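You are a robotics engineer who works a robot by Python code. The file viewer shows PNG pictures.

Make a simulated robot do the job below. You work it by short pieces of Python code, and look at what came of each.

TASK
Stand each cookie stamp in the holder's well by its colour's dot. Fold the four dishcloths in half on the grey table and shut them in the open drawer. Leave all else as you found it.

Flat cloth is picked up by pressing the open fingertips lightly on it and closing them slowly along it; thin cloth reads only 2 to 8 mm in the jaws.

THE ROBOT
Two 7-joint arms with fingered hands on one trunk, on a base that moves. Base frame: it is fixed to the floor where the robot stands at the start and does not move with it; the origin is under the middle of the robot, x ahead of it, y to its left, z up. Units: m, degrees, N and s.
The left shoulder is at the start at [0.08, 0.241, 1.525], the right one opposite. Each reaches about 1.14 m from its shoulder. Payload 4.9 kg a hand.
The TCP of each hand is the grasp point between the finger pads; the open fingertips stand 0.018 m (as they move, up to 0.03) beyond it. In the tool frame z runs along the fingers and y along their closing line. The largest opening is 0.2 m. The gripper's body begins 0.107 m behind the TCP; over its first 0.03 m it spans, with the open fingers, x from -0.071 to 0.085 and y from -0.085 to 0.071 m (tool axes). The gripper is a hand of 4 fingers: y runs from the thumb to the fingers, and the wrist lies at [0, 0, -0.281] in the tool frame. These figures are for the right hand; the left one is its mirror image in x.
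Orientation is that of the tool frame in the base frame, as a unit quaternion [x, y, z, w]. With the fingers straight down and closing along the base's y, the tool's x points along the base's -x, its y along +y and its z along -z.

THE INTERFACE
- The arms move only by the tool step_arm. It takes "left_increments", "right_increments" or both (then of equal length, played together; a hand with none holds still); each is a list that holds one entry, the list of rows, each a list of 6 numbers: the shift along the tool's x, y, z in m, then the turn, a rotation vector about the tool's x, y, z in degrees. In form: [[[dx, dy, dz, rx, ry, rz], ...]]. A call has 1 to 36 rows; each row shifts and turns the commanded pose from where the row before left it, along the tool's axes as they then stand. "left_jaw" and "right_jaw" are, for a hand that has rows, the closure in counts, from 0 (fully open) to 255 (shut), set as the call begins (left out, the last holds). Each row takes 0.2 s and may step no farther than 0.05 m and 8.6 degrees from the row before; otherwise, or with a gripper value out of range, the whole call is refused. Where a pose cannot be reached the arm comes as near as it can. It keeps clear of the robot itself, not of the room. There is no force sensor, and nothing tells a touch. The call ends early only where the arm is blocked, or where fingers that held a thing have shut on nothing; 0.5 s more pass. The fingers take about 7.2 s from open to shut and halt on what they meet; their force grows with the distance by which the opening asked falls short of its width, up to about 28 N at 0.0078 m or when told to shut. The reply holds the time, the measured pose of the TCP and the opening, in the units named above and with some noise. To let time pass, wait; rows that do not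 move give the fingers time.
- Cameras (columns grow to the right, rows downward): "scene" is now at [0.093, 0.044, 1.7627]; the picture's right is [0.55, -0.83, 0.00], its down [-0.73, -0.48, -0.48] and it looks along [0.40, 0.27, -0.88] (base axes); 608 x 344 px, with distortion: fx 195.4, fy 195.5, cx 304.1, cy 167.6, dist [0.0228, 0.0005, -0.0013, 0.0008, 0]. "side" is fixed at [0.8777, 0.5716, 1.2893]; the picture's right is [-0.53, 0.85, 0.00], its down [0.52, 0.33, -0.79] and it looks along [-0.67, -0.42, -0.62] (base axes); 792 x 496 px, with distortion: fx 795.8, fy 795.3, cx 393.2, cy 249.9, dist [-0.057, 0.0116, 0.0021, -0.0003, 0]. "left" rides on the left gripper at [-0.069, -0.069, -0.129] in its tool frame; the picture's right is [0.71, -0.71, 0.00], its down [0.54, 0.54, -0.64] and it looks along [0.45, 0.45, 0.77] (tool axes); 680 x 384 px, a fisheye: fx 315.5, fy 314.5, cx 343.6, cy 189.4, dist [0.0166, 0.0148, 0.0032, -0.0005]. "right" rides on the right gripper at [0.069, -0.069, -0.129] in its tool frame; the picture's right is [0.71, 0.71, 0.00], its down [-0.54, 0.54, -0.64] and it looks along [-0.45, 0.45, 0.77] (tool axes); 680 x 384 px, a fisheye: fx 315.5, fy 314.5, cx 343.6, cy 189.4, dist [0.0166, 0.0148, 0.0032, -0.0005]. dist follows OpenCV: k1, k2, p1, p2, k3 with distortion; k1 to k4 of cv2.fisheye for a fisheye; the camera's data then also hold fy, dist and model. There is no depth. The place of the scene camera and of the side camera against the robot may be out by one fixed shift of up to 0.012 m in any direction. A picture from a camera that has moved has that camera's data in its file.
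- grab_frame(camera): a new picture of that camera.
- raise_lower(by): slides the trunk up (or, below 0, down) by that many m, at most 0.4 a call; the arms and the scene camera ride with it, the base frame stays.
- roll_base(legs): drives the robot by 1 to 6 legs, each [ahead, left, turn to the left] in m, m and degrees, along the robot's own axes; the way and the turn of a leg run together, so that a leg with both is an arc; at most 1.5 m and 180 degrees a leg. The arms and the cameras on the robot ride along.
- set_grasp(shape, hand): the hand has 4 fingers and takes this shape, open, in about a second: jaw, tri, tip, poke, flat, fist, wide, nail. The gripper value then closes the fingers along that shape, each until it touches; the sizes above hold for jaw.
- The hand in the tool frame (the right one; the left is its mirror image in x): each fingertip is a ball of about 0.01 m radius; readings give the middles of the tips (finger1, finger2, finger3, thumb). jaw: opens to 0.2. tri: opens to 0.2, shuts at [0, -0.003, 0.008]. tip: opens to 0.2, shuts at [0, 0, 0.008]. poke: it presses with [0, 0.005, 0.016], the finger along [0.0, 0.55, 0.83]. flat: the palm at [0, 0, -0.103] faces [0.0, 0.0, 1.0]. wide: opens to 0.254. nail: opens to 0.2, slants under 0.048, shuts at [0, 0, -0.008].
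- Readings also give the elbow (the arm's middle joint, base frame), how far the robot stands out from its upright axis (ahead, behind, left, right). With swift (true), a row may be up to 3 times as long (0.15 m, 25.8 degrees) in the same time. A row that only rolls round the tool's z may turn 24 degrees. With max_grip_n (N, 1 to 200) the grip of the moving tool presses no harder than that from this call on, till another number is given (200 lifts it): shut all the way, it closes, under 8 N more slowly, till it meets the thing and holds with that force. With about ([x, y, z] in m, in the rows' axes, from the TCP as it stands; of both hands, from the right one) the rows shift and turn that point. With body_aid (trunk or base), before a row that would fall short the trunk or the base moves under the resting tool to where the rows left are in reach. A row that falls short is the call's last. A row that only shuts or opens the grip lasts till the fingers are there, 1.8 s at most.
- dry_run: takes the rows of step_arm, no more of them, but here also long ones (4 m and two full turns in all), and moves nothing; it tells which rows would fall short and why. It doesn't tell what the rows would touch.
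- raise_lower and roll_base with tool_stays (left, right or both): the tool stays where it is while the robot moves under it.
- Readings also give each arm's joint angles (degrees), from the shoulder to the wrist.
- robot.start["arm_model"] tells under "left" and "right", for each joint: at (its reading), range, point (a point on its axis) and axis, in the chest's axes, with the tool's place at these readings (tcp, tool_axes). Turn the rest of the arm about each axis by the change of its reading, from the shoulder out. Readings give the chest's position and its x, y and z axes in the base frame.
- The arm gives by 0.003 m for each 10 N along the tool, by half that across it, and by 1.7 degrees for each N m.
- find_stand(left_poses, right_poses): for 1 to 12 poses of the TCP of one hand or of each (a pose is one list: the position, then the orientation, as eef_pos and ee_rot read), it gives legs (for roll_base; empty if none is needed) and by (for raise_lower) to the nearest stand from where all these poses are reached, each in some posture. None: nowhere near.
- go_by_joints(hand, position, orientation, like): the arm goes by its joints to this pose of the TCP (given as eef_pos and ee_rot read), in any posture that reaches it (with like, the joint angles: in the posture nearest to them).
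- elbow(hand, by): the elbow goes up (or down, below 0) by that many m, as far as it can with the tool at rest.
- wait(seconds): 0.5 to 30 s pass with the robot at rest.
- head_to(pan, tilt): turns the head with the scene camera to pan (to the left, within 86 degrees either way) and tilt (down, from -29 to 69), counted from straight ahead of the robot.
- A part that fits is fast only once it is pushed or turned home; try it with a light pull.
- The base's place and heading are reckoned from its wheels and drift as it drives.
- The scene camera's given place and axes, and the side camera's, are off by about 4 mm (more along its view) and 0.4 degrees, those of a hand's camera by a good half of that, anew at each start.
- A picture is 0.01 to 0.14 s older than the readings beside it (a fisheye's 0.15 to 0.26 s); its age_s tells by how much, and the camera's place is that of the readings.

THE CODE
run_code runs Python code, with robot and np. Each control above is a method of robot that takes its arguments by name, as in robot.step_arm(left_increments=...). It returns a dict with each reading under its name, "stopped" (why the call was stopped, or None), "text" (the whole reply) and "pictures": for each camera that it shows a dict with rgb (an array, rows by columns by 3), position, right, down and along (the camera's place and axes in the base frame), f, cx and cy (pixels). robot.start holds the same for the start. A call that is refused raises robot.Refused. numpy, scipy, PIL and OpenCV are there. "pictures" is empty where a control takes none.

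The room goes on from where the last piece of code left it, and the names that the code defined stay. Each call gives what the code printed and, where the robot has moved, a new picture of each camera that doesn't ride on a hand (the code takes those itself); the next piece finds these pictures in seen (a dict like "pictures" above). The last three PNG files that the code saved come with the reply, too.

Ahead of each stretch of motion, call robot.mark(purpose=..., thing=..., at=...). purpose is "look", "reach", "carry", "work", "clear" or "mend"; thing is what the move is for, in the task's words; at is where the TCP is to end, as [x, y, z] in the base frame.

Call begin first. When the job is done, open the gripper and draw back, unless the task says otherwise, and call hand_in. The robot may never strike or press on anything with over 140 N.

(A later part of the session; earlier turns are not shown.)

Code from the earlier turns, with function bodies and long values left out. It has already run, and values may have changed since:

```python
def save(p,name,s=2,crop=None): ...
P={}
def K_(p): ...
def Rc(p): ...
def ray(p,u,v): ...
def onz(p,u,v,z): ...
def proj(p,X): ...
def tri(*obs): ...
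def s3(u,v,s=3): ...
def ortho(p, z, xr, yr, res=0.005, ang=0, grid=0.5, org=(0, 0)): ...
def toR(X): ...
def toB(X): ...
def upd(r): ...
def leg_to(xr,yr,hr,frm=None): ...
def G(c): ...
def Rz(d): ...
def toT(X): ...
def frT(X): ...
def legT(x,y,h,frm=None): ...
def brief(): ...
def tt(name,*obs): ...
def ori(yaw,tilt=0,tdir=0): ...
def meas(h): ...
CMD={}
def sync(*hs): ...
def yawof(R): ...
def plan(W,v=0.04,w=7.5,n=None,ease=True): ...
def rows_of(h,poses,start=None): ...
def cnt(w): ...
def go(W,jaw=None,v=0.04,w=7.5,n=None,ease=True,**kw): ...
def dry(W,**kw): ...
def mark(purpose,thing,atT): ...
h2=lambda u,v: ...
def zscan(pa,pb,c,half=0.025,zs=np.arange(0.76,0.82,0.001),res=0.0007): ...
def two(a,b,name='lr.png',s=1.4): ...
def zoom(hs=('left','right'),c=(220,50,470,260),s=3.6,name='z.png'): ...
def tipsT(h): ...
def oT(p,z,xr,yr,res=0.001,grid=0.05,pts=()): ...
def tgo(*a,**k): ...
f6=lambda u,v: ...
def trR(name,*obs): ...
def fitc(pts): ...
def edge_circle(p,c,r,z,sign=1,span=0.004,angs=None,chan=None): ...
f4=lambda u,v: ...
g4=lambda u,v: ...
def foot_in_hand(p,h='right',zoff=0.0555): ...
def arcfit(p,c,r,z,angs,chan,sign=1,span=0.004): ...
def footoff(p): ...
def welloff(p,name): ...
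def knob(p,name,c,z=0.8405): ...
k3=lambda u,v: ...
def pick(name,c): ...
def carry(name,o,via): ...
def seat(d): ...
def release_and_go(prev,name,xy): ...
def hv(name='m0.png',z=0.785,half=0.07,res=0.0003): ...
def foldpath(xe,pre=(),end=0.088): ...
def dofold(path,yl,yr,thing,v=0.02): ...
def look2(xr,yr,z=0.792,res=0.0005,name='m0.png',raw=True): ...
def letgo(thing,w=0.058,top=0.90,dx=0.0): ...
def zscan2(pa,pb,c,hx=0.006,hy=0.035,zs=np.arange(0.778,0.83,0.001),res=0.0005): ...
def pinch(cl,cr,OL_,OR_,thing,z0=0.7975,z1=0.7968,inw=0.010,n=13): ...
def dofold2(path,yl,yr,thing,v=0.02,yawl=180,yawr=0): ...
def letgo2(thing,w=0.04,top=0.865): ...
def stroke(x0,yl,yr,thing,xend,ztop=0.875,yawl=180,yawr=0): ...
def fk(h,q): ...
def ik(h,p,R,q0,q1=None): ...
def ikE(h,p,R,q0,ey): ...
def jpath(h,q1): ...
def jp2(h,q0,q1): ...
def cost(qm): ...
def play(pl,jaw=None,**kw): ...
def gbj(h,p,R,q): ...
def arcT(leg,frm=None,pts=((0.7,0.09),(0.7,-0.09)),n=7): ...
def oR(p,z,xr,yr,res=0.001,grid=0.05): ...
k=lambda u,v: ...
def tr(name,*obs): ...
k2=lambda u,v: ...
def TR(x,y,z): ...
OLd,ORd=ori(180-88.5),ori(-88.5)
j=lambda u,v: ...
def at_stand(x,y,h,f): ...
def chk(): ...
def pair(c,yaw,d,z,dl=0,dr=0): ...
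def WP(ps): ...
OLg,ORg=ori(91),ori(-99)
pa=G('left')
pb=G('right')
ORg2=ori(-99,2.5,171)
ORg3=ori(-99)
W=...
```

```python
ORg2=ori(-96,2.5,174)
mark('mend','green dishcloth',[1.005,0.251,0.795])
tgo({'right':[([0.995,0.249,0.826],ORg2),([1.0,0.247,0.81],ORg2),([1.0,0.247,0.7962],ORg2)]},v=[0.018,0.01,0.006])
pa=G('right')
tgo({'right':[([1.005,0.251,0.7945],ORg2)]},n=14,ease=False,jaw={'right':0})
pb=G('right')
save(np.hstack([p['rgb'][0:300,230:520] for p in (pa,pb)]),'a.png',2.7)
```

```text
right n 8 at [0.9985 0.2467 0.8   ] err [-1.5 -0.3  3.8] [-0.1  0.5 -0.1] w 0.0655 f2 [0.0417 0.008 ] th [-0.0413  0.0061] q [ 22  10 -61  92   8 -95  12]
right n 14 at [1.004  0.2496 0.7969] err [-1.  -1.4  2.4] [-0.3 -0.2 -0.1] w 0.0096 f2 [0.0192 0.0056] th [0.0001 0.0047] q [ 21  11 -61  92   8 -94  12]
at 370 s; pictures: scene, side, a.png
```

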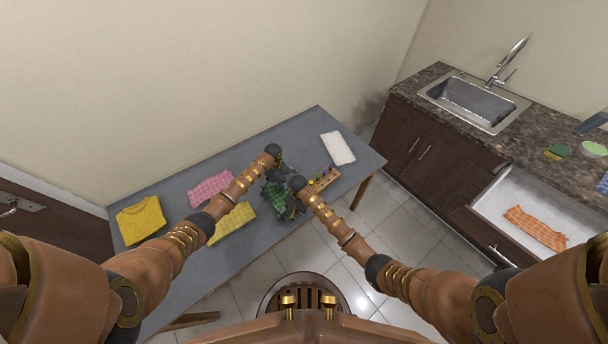

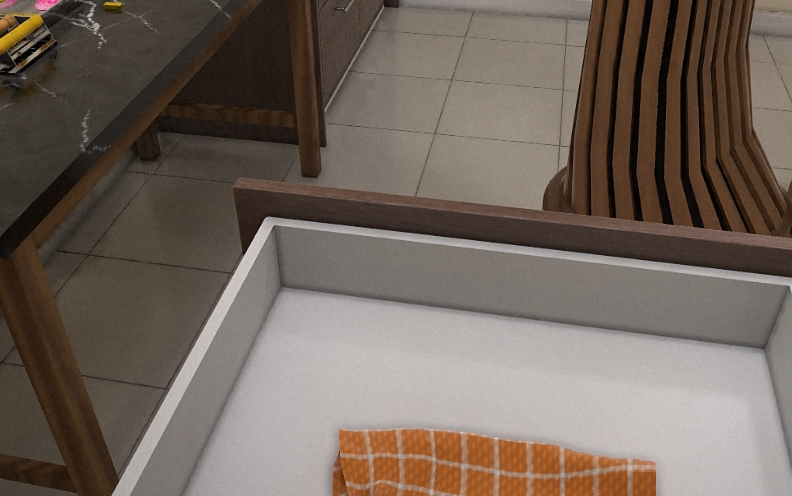

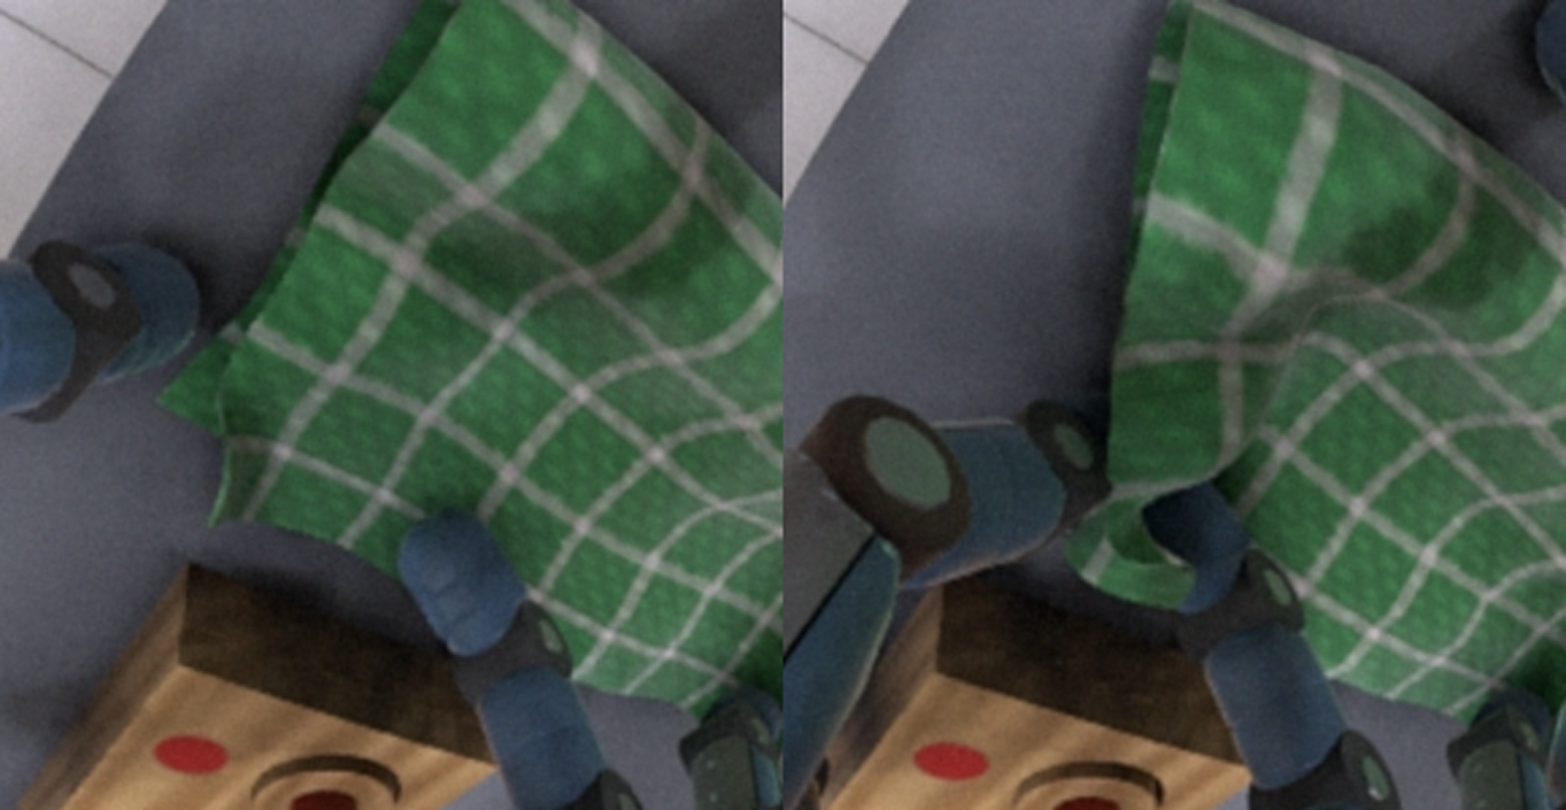

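```python
mark('carry','green dishcloth',[1.003,0.262,0.85])
tgo({'left':[([1.184,0.256,0.82],OLg),([1.184,0.266,0.85],OLg)],'right':[([1.004,0.252,0.815],ORg2),([1.003,0.262,0.85],ORg2)]},v=[0.01,0.015])
pa=G('left'); pb=G('right')
save(np.hstack([pa['rgb'][0:300,160:450],pb['rgb'][0:300,230:520]]),'a.png',2.7)
```

```text
left n 6 at [1.1846 0.266  0.8505] err [0.6 0.  0.5] [-0.2 -0.1 -0.1] w 0.0185 f2 [0.0297 0.0056] th [0.0104 0.0035] q [  37   31  -71   84   29  -95 -111]
right n 6 at [1.002  0.262  0.8505] err [-1.  -0.   0.5] [-0.1 -0.1  0. ] w 0.0096 f2 [0.0192 0.0056] th [0.0001 0.0047] q [  20   11  -61   99    9 -101   14]
at 372 s; pictures: scene, side, a.png
```

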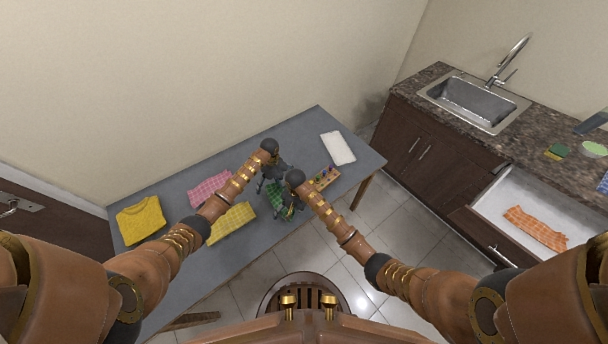

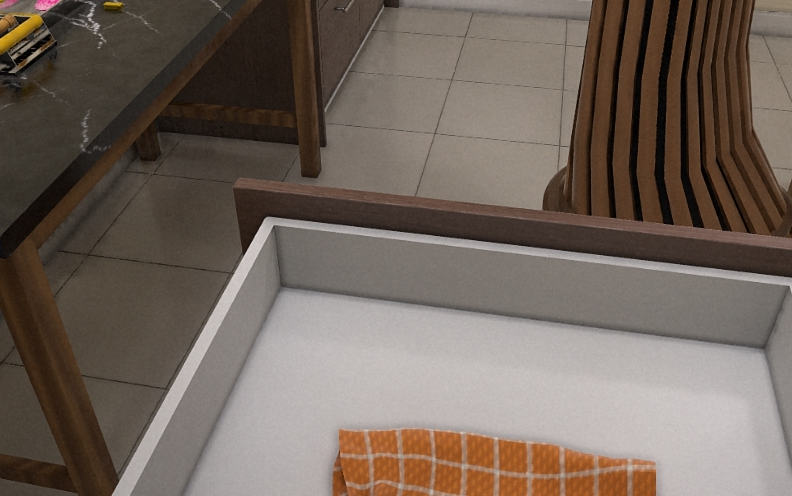

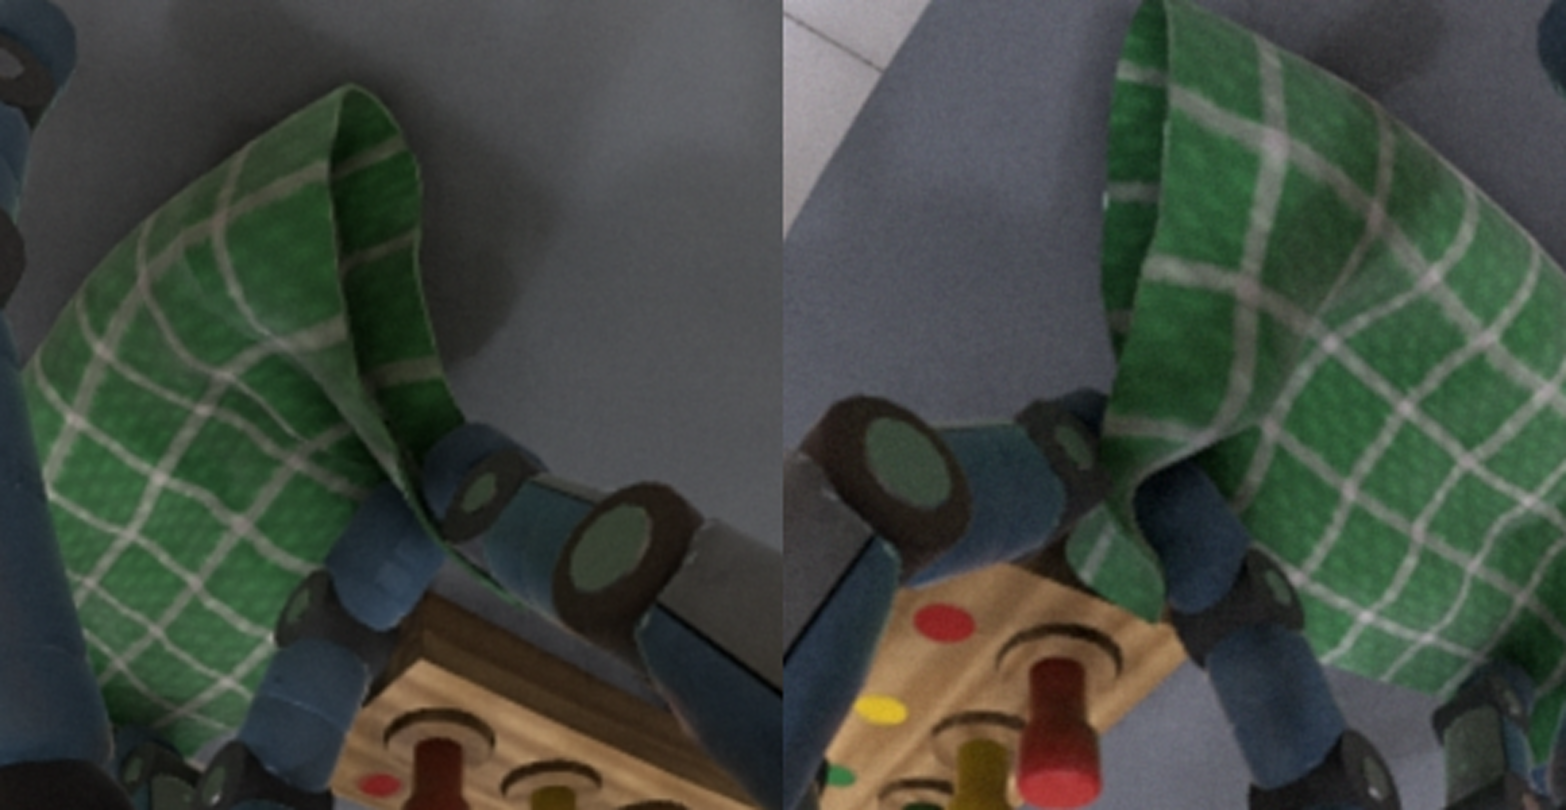

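```python
def rigid(steps):
    pl,Rl=CMD['left']; pr,Rr=CMD['right']; c=(pl+pr)/2; W={'left':[],'right':[]}
    for x,y,z,a in steps:
        Rm=Rz(a); cn=np.array([x,y,z])
        W['left'].append((cn+Rm@(pl-c),Rm@Rl)); W['right'].append((cn+Rm@(pr-c),Rm@Rr))
    return W
d=CMD['left'][0]-CMD['right'][0]; yaw0=np.degrees(np.arctan2(-d[0],d[1])); print(yaw0)
tot=-34.5-yaw0
W=rigid([(1.105,0.272,0.90,tot*0.12),(1.125,0.245,0.95,tot*0.42),(1.128,0.19,0.98,tot*0.75),(1.118,0.136,0.99,tot)])
dry(W,v=0.028,w=6)
```

```text
-88.73400099960529
12 every row is in reach
left fingertips at the last pose, as now bent (base frame): [[-0.651, 0.898, 0.983], [-0.595, 1.004, 0.985], [-0.598, 1.123, 0.985], [-0.615, 1.009, 0.987]]
right fingertips at the last pose, as now bent (base frame): [[-0.488, 0.861, 0.985], [-0.466, 0.975, 0.987], [-0.409, 1.078, 0.985], [-0.449, 0.969, 0.986]]
at 372 s; pictures: scene, side
```

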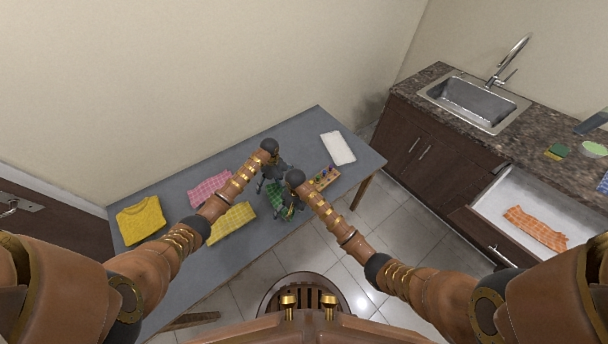

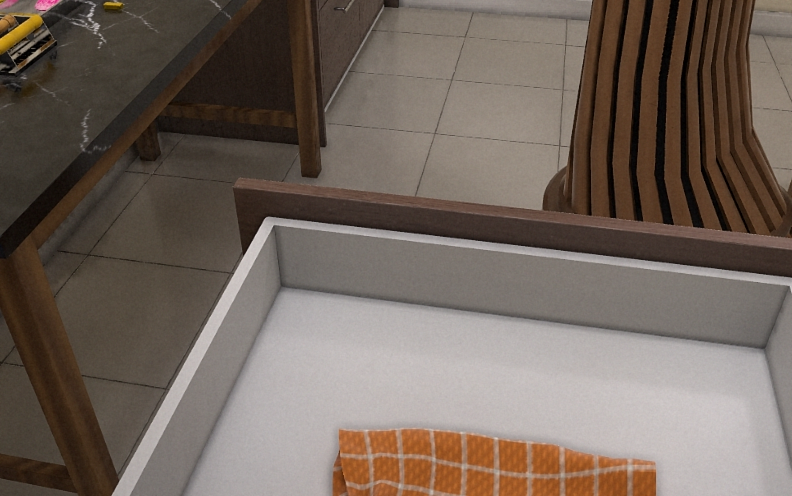

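```python
mark('carry','green dishcloth',W['right'][-1][0])
tgo(W,v=0.028,w=6)
two(G('left'),G('right'),s=1.2)
lg=legT(0.26,0.055,-88.5); print(lg); print(arcT(lg,pts=((0.8,0.1),(0.8,-0.1),(0.56,0))))
```

```text
left n 12 at [1.1693 0.21   0.9903] err [ 0.  -0.6  0.3] [ 0.  -0.5  0.2] w 0.0185 f2 [0.0294 0.0057] th [0.0104 0.0035] q [  22   34  -52   93   28 -112  -53]
right n 12 at [1.066  0.0619 0.9916] err [-0.8  0.5  1.6] [-0.  -0.  -0.1] w 0.0094 f2 [0.0188 0.0058] th [0.0001 0.0047] q [  28   38  -61   93   36 -108  -42]
[0.281798647000883, -0.5029023318804764, -53.900000000000006]
[[  0.56   0.52 -34.6    1.27   0.15   1.16  -0.01   1.02   0.21]
 [  0.54   0.43 -43.58   1.19  -0.05   1.05  -0.19   0.95   0.04]
 [  0.51   0.34 -52.57   1.08  -0.24   0.92  -0.36   0.85  -0.11]
 [  0.46   0.25 -61.55   0.93  -0.4    0.76  -0.5    0.73  -0.24]
 [  0.41   0.18 -70.53   0.77  -0.54   0.58  -0.61   0.59  -0.35]
 [  0.34   0.11 -79.52   0.58  -0.66   0.39  -0.69   0.44  -0.44]
 [  0.26   0.05 -88.5    0.38  -0.74   0.18  -0.75   0.27  -0.5 ]]
at 375 s; pictures: scene, side, lr.png
```

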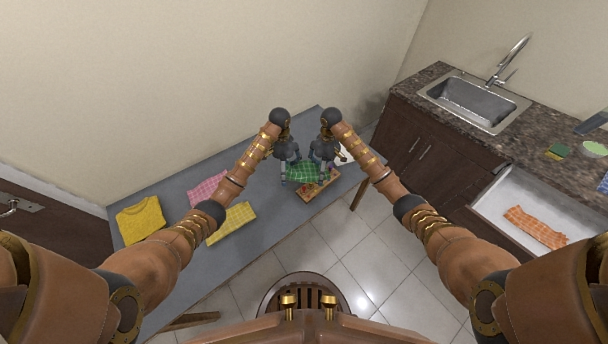

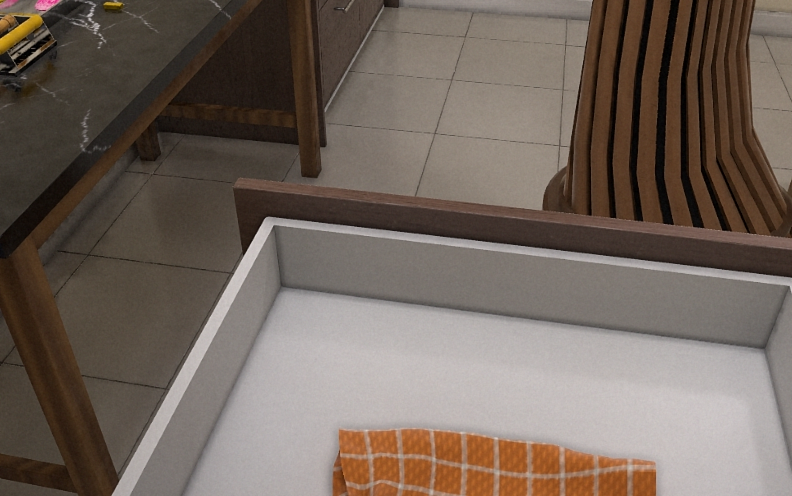

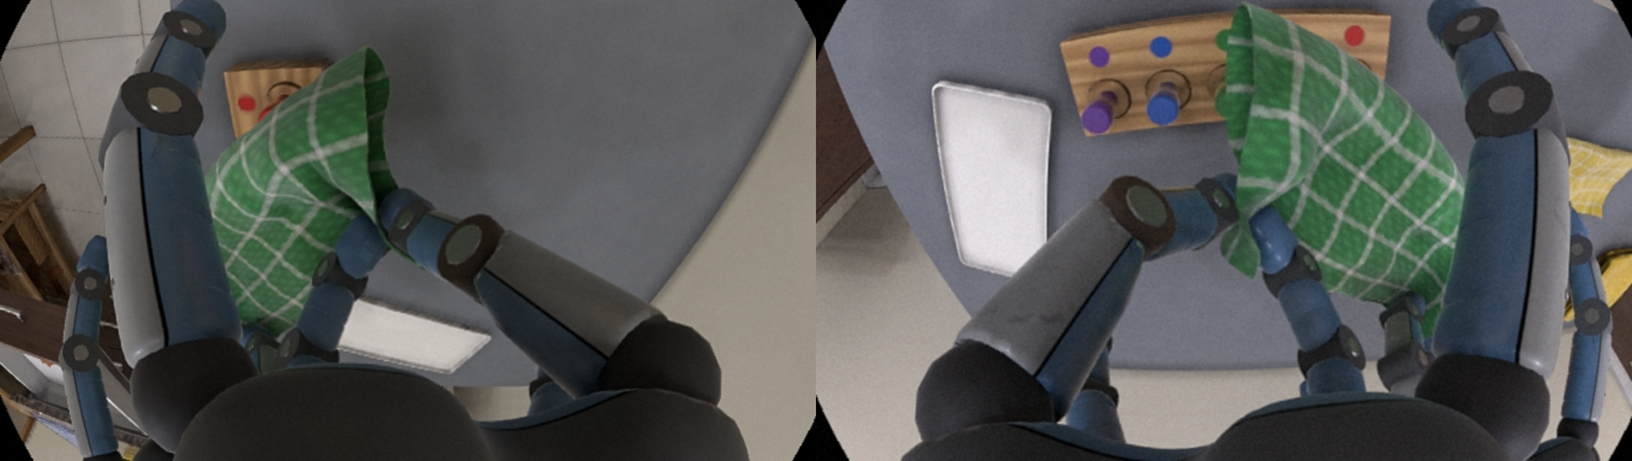

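```python
mark('carry','green dishcloth',[0.187,-0.627,0.99])
r=upd(robot.roll_base(legs=[lg])); sync(); brief()
for c in('left','right','scene','side'): P['d4'+c]=G(c)
save(np.hstack([oR(P['d4'+c],0.767,(0.38,1.0),(-0.05,0.58),0.0009) for c in('left','right')]),'a.png',1)
save(np.hstack([oR(P['d4'+c],0.878,(0.6,0.95),(-0.05,0.58),0.0009) for c in('left','right')]),'b.png',1)
two(P['d4left'],P['d4right'],s=1.2)
```

```text
left T [ 0.3725 -0.6257  0.9906] w 0.0185 tip q [22.1, 33.9, -52.5, 92.8, 27.9, -112.0, -53.3] elbT [ 0.58 -0.28  1.15]
right T [ 0.1921 -0.6304  0.9917] w 0.0094 tip q [27.8, 37.7, -61.3, 93.4, 36.4, -107.8, -41.5] elbT [-0.08 -0.31  1.17]
base T [0.257 0.048] -88.5 chest z 1.5077 t 378.6
at 379 s; pictures: scene, side, a.png, b.png, lr.png
```

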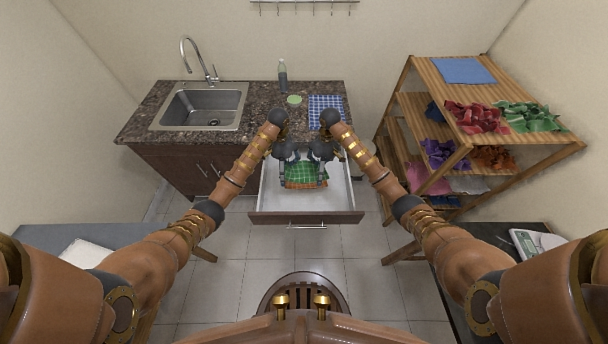

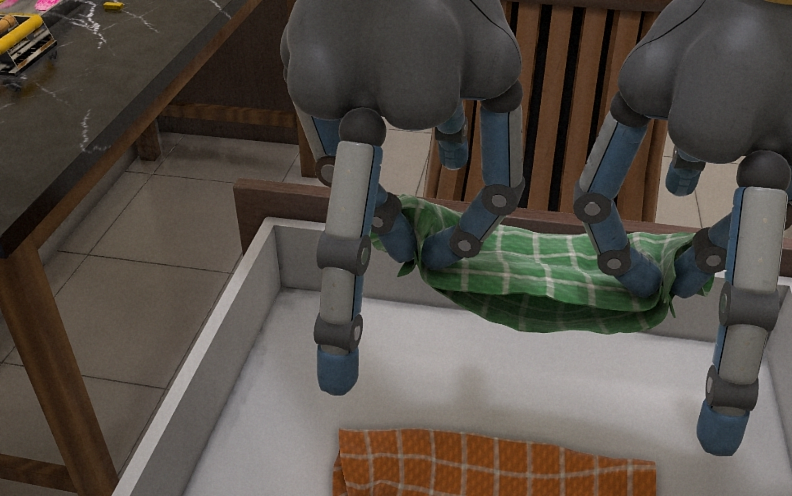

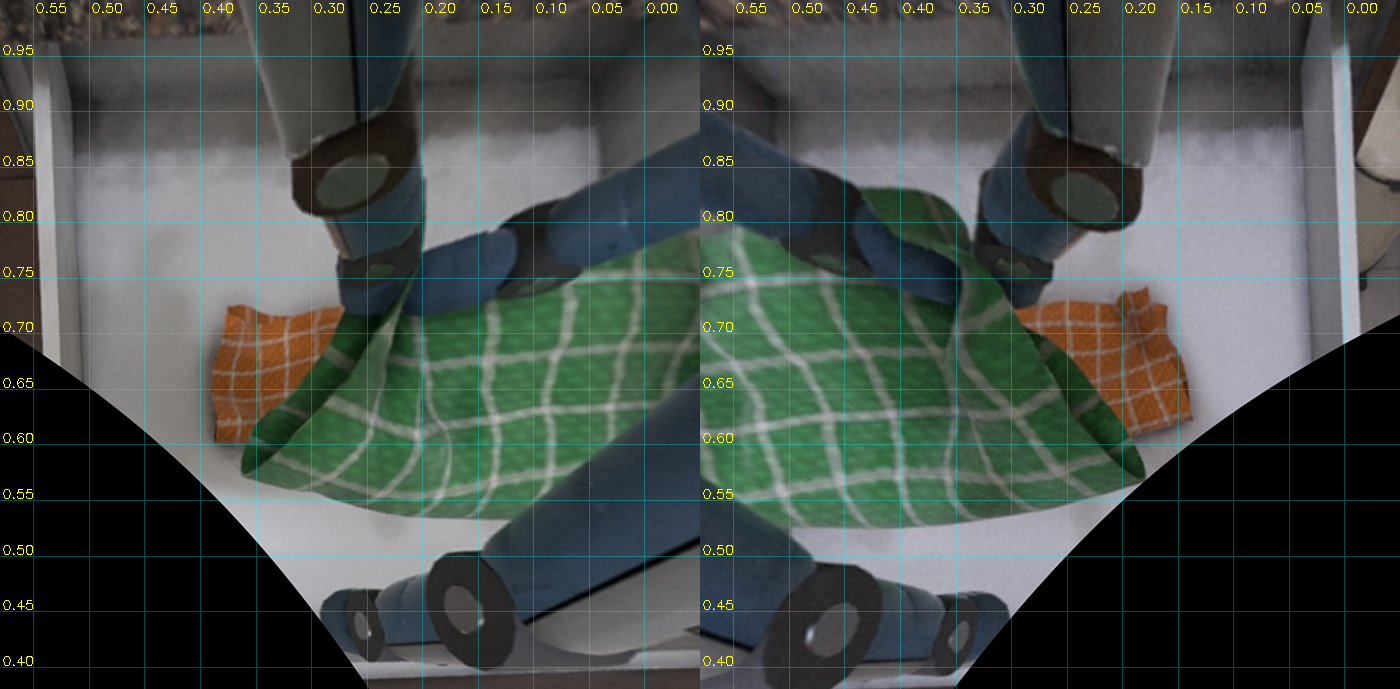

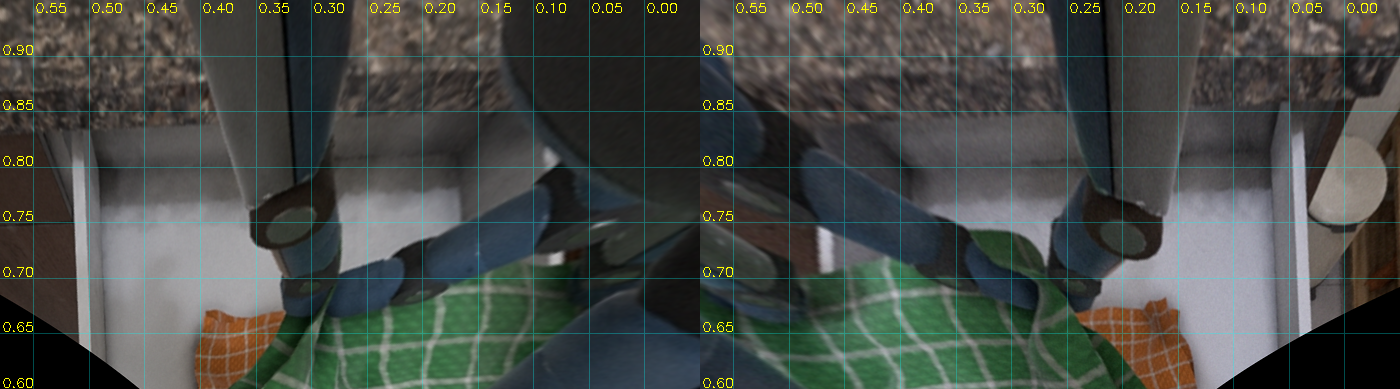

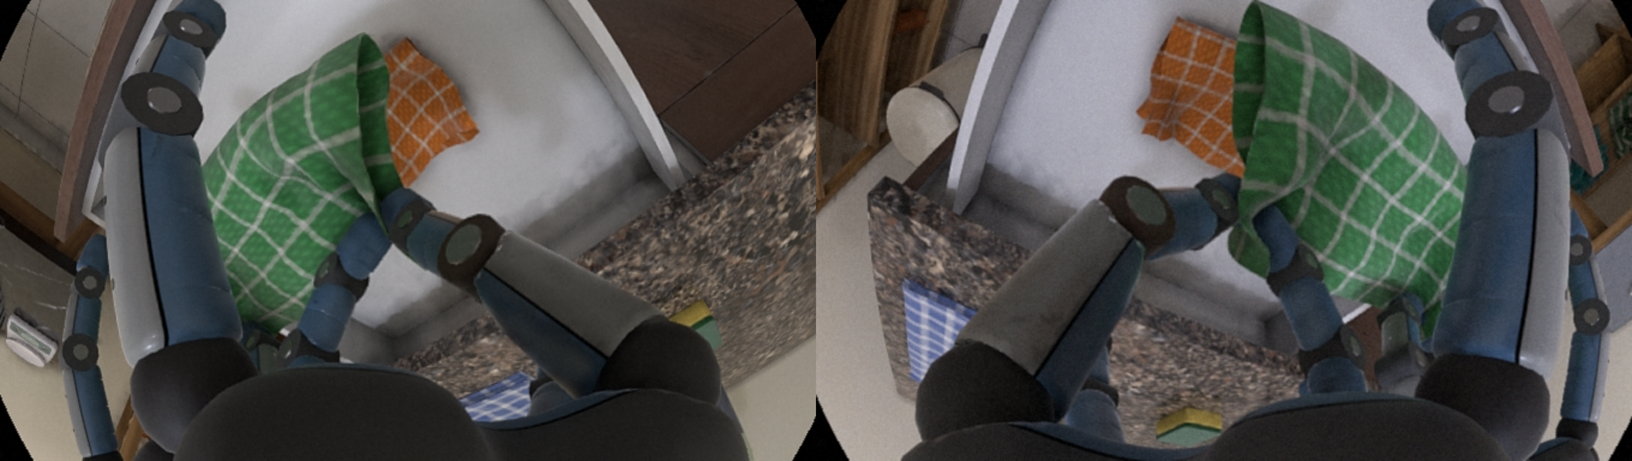

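```python
path=[(0.655,0.93),(0.682,0.868),(0.698,0.833),(0.712,0.805)]
W=rigid([(0.268 if i==0 else 0.265,-x,z,0.3) for i,(x,z) in enumerate(path)])
dry(W,v=[0.035,0.025,0.015,0.010])
mark('carry','green dishcloth',W['right'][-1][0])
tgo(W,v=[0.035,0.025,0.015,0.010])
for c in('left','right','side'): P['d5'+c]=G(c)
two(P['d5left'],P['d5right'],s=1.2)
save(np.hstack([oR(P['d5'+c],0.782,(0.54,0.80),(0.09,0.44),0.0005,0.02) for c in('left','right')]),'a.png',1)
```

```text
12 every row is in reach
left fingertips at the last pose, as now bent (base frame): [[0.425, 0.543, 0.797], [0.544, 0.562, 0.798], [0.637, 0.636, 0.799], [0.536, 0.58, 0.801]]
right fingertips at the last pose, as now bent (base frame): [[0.493, 0.39, 0.799], [0.597, 0.441, 0.8], [0.714, 0.456, 0.798], [0.603, 0.423, 0.8]]
left n 12 at [ 0.3531 -0.7104  0.8038] err [-2.1 -1.3 -0.7] [-0.2 -0.2  0.1] w 0.0185 f2 [0.0299 0.0049] th [0.0104 0.0035] q [  7  41 -50  51  29 -81 -60]
right n 12 at [ 0.1725 -0.7156  0.8055] err [-2.3 -0.8 -0. ] [-0.   0.  -0.2] w 0.0094 f2 [0.0195 0.006 ] th [0.0001 0.0047] q [ 16  41 -58  54  37 -80 -55]
at 382 s; pictures: scene, side, lr.png, a.png
```

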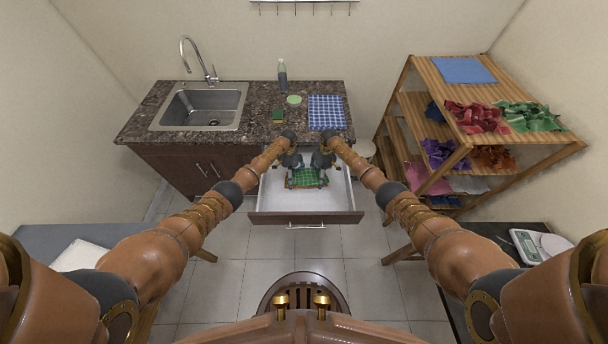

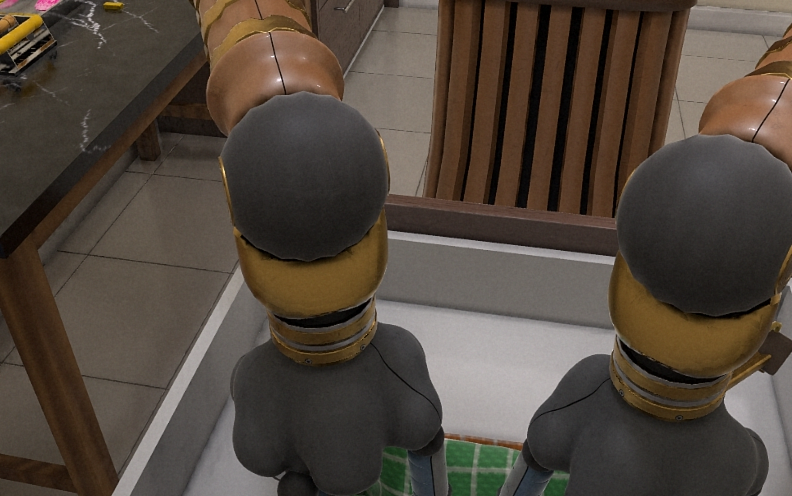

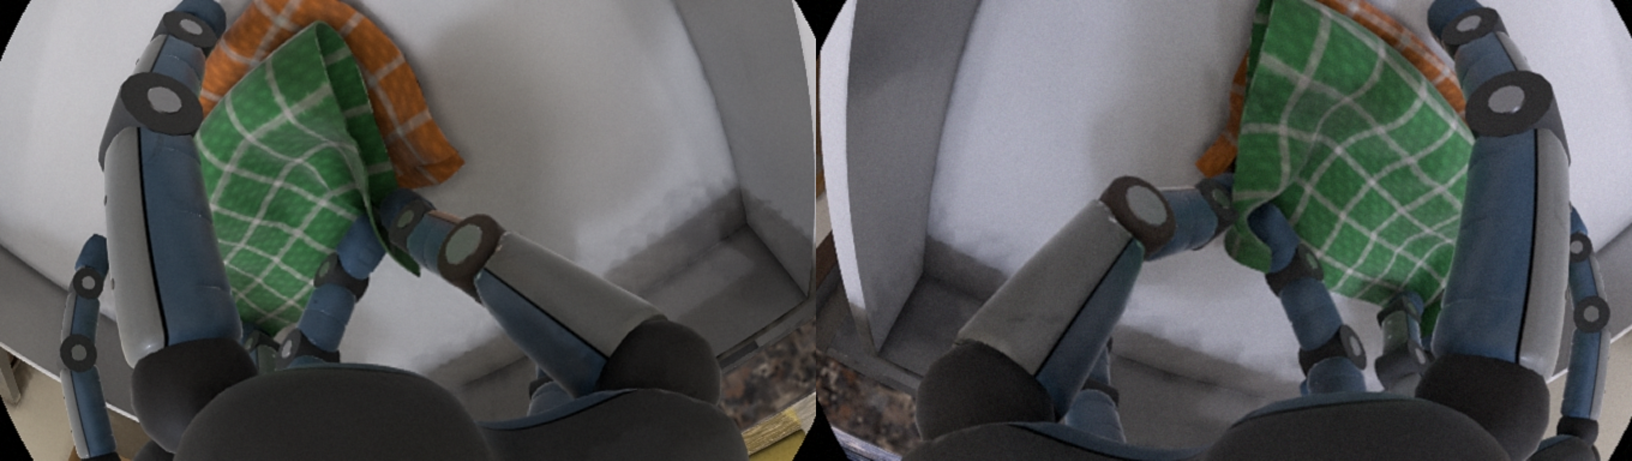

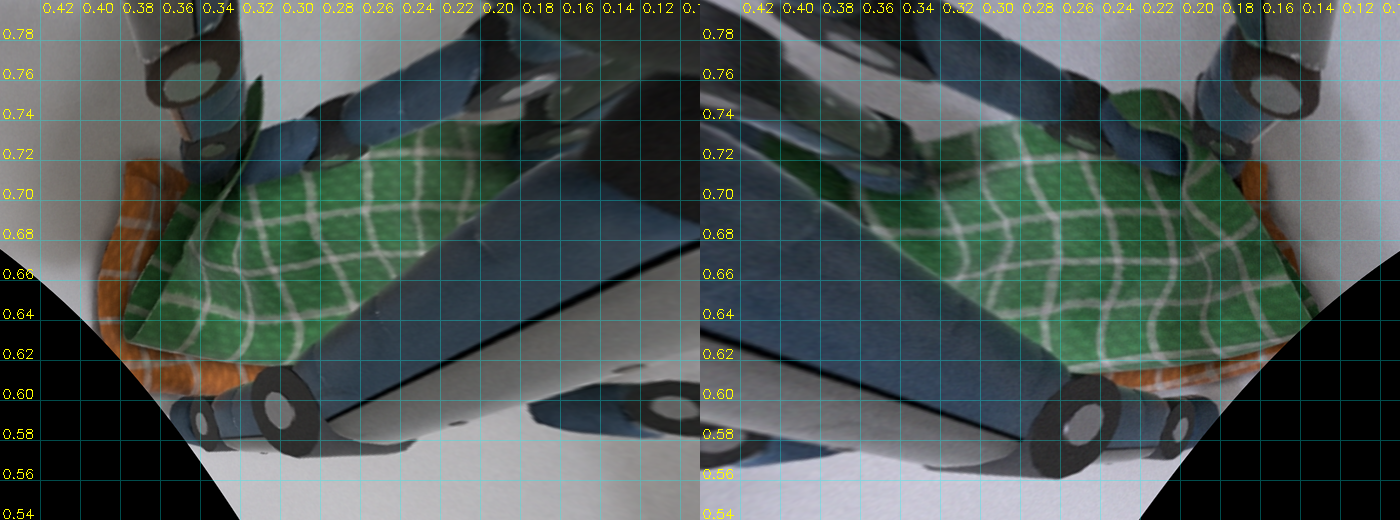

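```python
def rel(thing,st,w=0.062,v=(0.002,0.007,0.022,0.03)):
    pl,Rl=CMD['left']; pr,Rr=CMD['right']
    W={'left':[([pl[0]+a,pl[1]+b,z],Rl if i<2 else OLd) for i,(a,b,z) in enumerate(st)],'right':[([pr[0]-a,pr[1]+b,z],Rr if i<2 else ORd) for i,(a,b,z) in enumerate(st)]}
    mark('clear',thing,W['right'][-1][0]); tgo(W,v=list(v),jaw={'left':w,'right':w})
rel('green dishcloth',((0.007,0.001,0.810),(0.016,0.012,0.832),(0.02,0.042,0.868),(0.02,0.065,0.93)))
for c in('left','right','side','scene'): P['d6'+c]=G(c)
two(P['d6left'],P['d6right'],s=1.2)
save(np.hstack([oR(P['d6'+c],0.79,(0.54,0.80),(0.09,0.44),0.0005,0.02) for c in('left','right')]),'a.png',1)
```

```text
left n 15 at [ 0.3733 -0.6448  0.9292] err [-1.9 -0.6 -0.8] [-0.2 -0.3 -0. ] w 0.0617 f2 [0.0405 0.0079] th [-0.0413  0.0082] q [  21   33  -53   84   26 -104  -57]
right n 15 at [ 0.1526 -0.6506  0.9303] err [-2.2 -0.8  0.3] [ 0.1 -0.1 -0.2] w 0.0617 f2 [0.0403 0.0071] th [-0.0408  0.0078] q [  30   37  -64   86   34 -102  -53]
at 386 s; pictures: scene, side, lr.png, a.png
```

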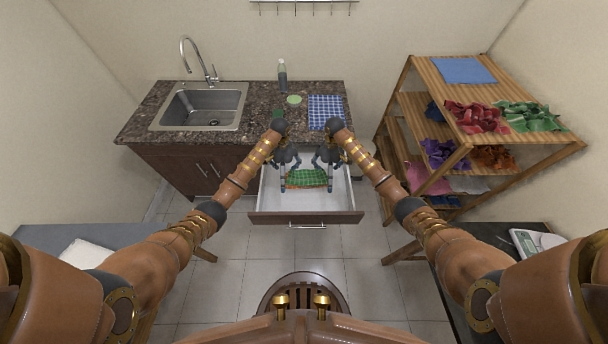

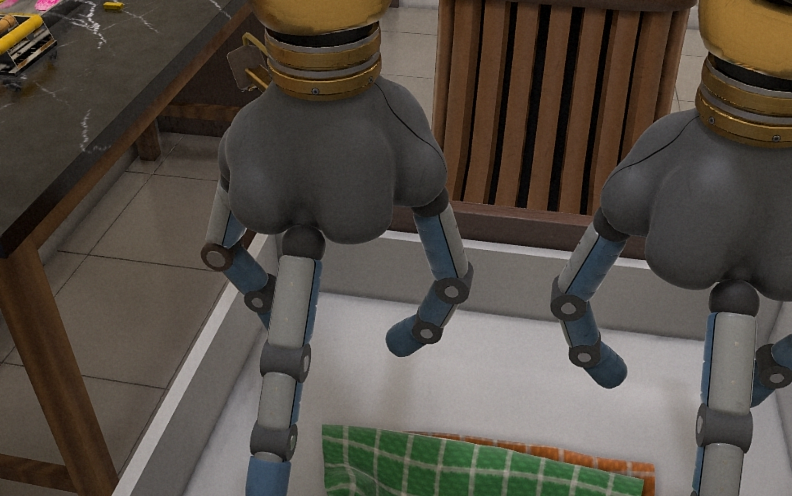

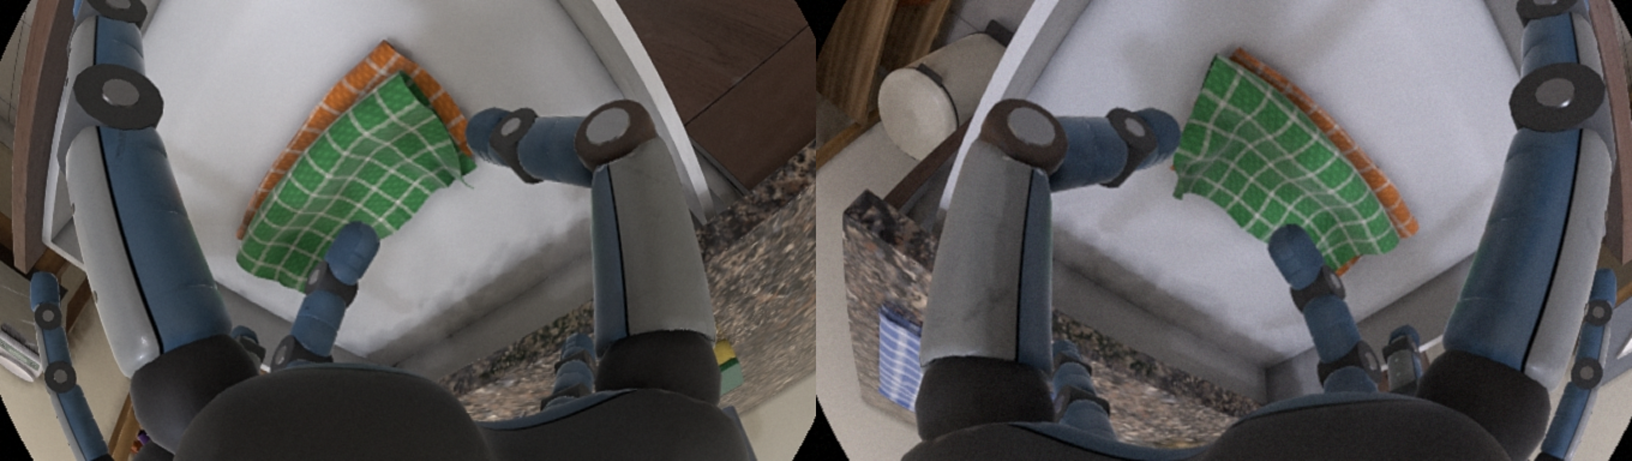

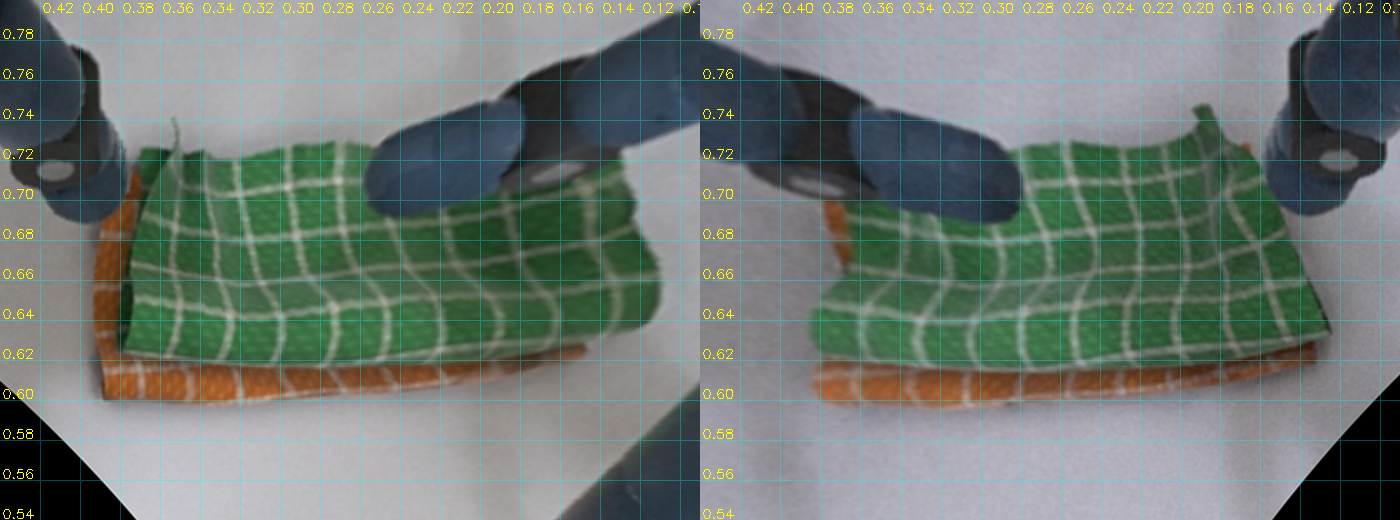

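```python
a=P['d6left']['rgb'][90:210,330:450]; b=P['d6right']['rgb'][90:210,260:380]
save(np.hstack([a,b]),'a.png',6.5)
for c in[(0.26,-0.635),(0.26,-0.67),(0.33,-0.64),(0.19,-0.65)]: print(c,zscan(P['d6left'],P['d6right'],c,half=0.018,zs=np.arange(0.77,0.83,0.001)))
```

```text
(0.26, -0.635) (0.774, 0.65)
(0.26, -0.67) (0.771, 0.65)
(0.33, -0.64) (0.794, 0.38)
(0.19, -0.65) (0.778, 0.41)
at 386 s; pictures: a.png
```

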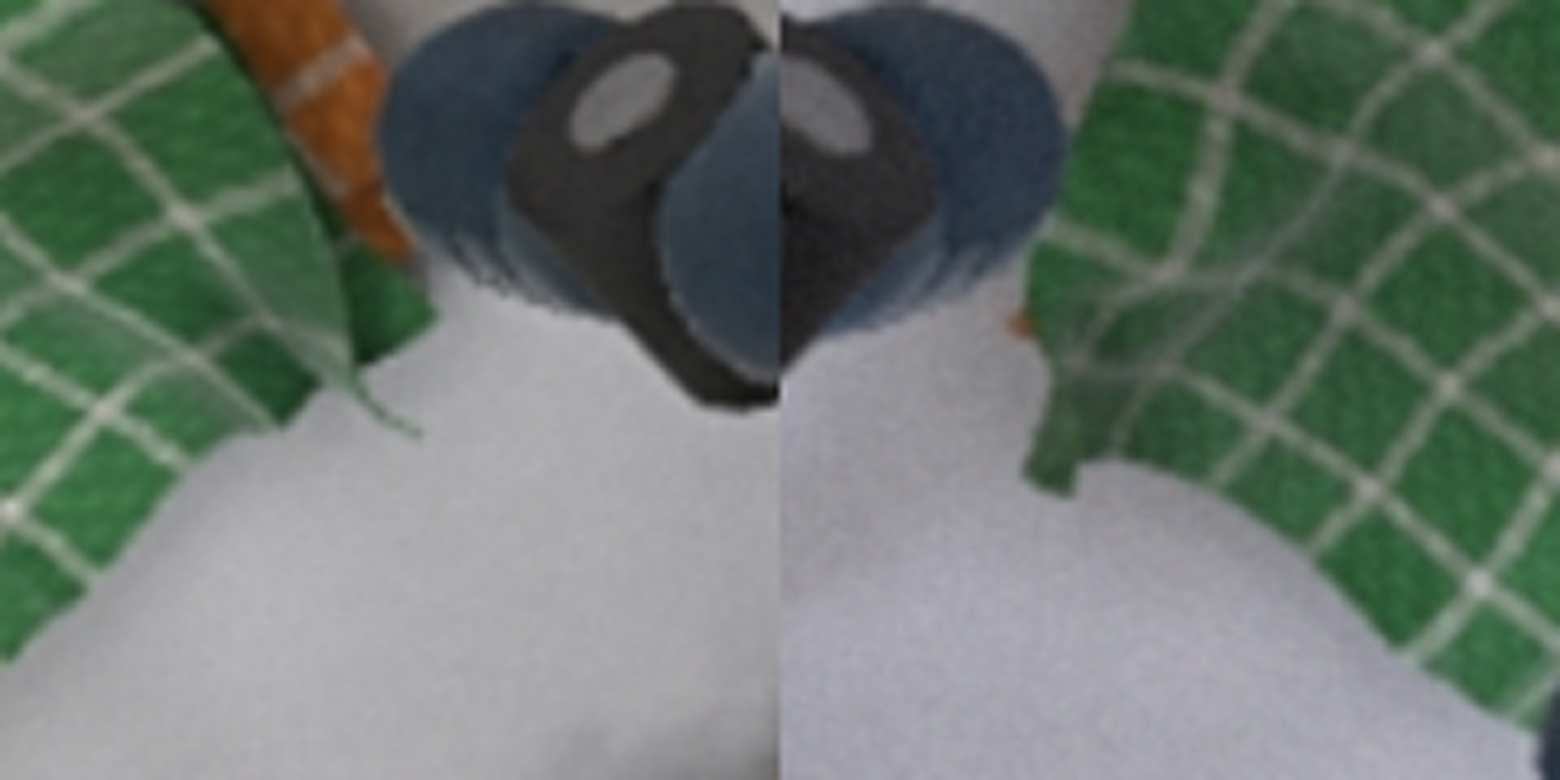

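```python
sync()
st=[(0.668,0.005,0.872),(0.695,0.0,0.832),(0.712,0.0,0.802),(0.714,0.008,0.796),(0.714,0.044,0.795),(0.712,0.052,0.805),(0.698,0.05,0.834),(0.668,0.035,0.872),(0.648,0.025,0.93)]
W={'left':[(TR(x-0.003,0.348+a,z),OLd) for x,a,z in st],'right':[(TR(x+0.004,0.182-a,z),ORd) for x,a,z in st]}
vv=[0.03,0.022,0.014,0.007,0.007,0.008,0.018,0.028,0.03]
dry(W,v=vv)
mark('work','green dishcloth',TR(0.718,0.138,0.795))
tgo(W,v=vv,jaw={'left':0.032,'right':0.032})
for c in('left','right','side','scene'): P['d7'+c]=G(c)
two(P['d7left'],P['d7right'],s=1.2)
save(np.hstack([oR(P['d7'+c],0.79,(0.54,0.80),(0.09,0.44),0.0005,0.02) for c in('left','right')]),'a.png',1)
```

```text
23 every row is in reach
left fingertips at the last pose, as now bent (base frame): [[0.329, 0.527, 0.944], [0.48, 0.546, 0.922], [0.598, 0.641, 0.943], [0.448, 0.622, 0.922]]
right fingertips at the last pose, as now bent (base frame): [[0.415, 0.328, 0.944], [0.533, 0.422, 0.922], [0.683, 0.443, 0.943], [0.565, 0.347, 0.922]]
left n 23 at [ 0.3732 -0.6451  0.9308] err [ 0.2 -0.1  0.8] [ 0.1  0.1 -0. ] w 0.0329 f2 [0.0265 0.0081] th [-0.0261  0.0078] q [  21   33  -52   84   27 -104  -57]
right n 23 at [ 0.1566 -0.6521  0.9306] err [-0.4 -0.1  0.6] [-0.1  0.1  0.1] w 0.0317 f2 [0.0261 0.008 ] th [-0.0264  0.0078] q [  29   37  -64   85   34 -102  -53]
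at 391 s; pictures: scene, side, lr.png, a.png
```

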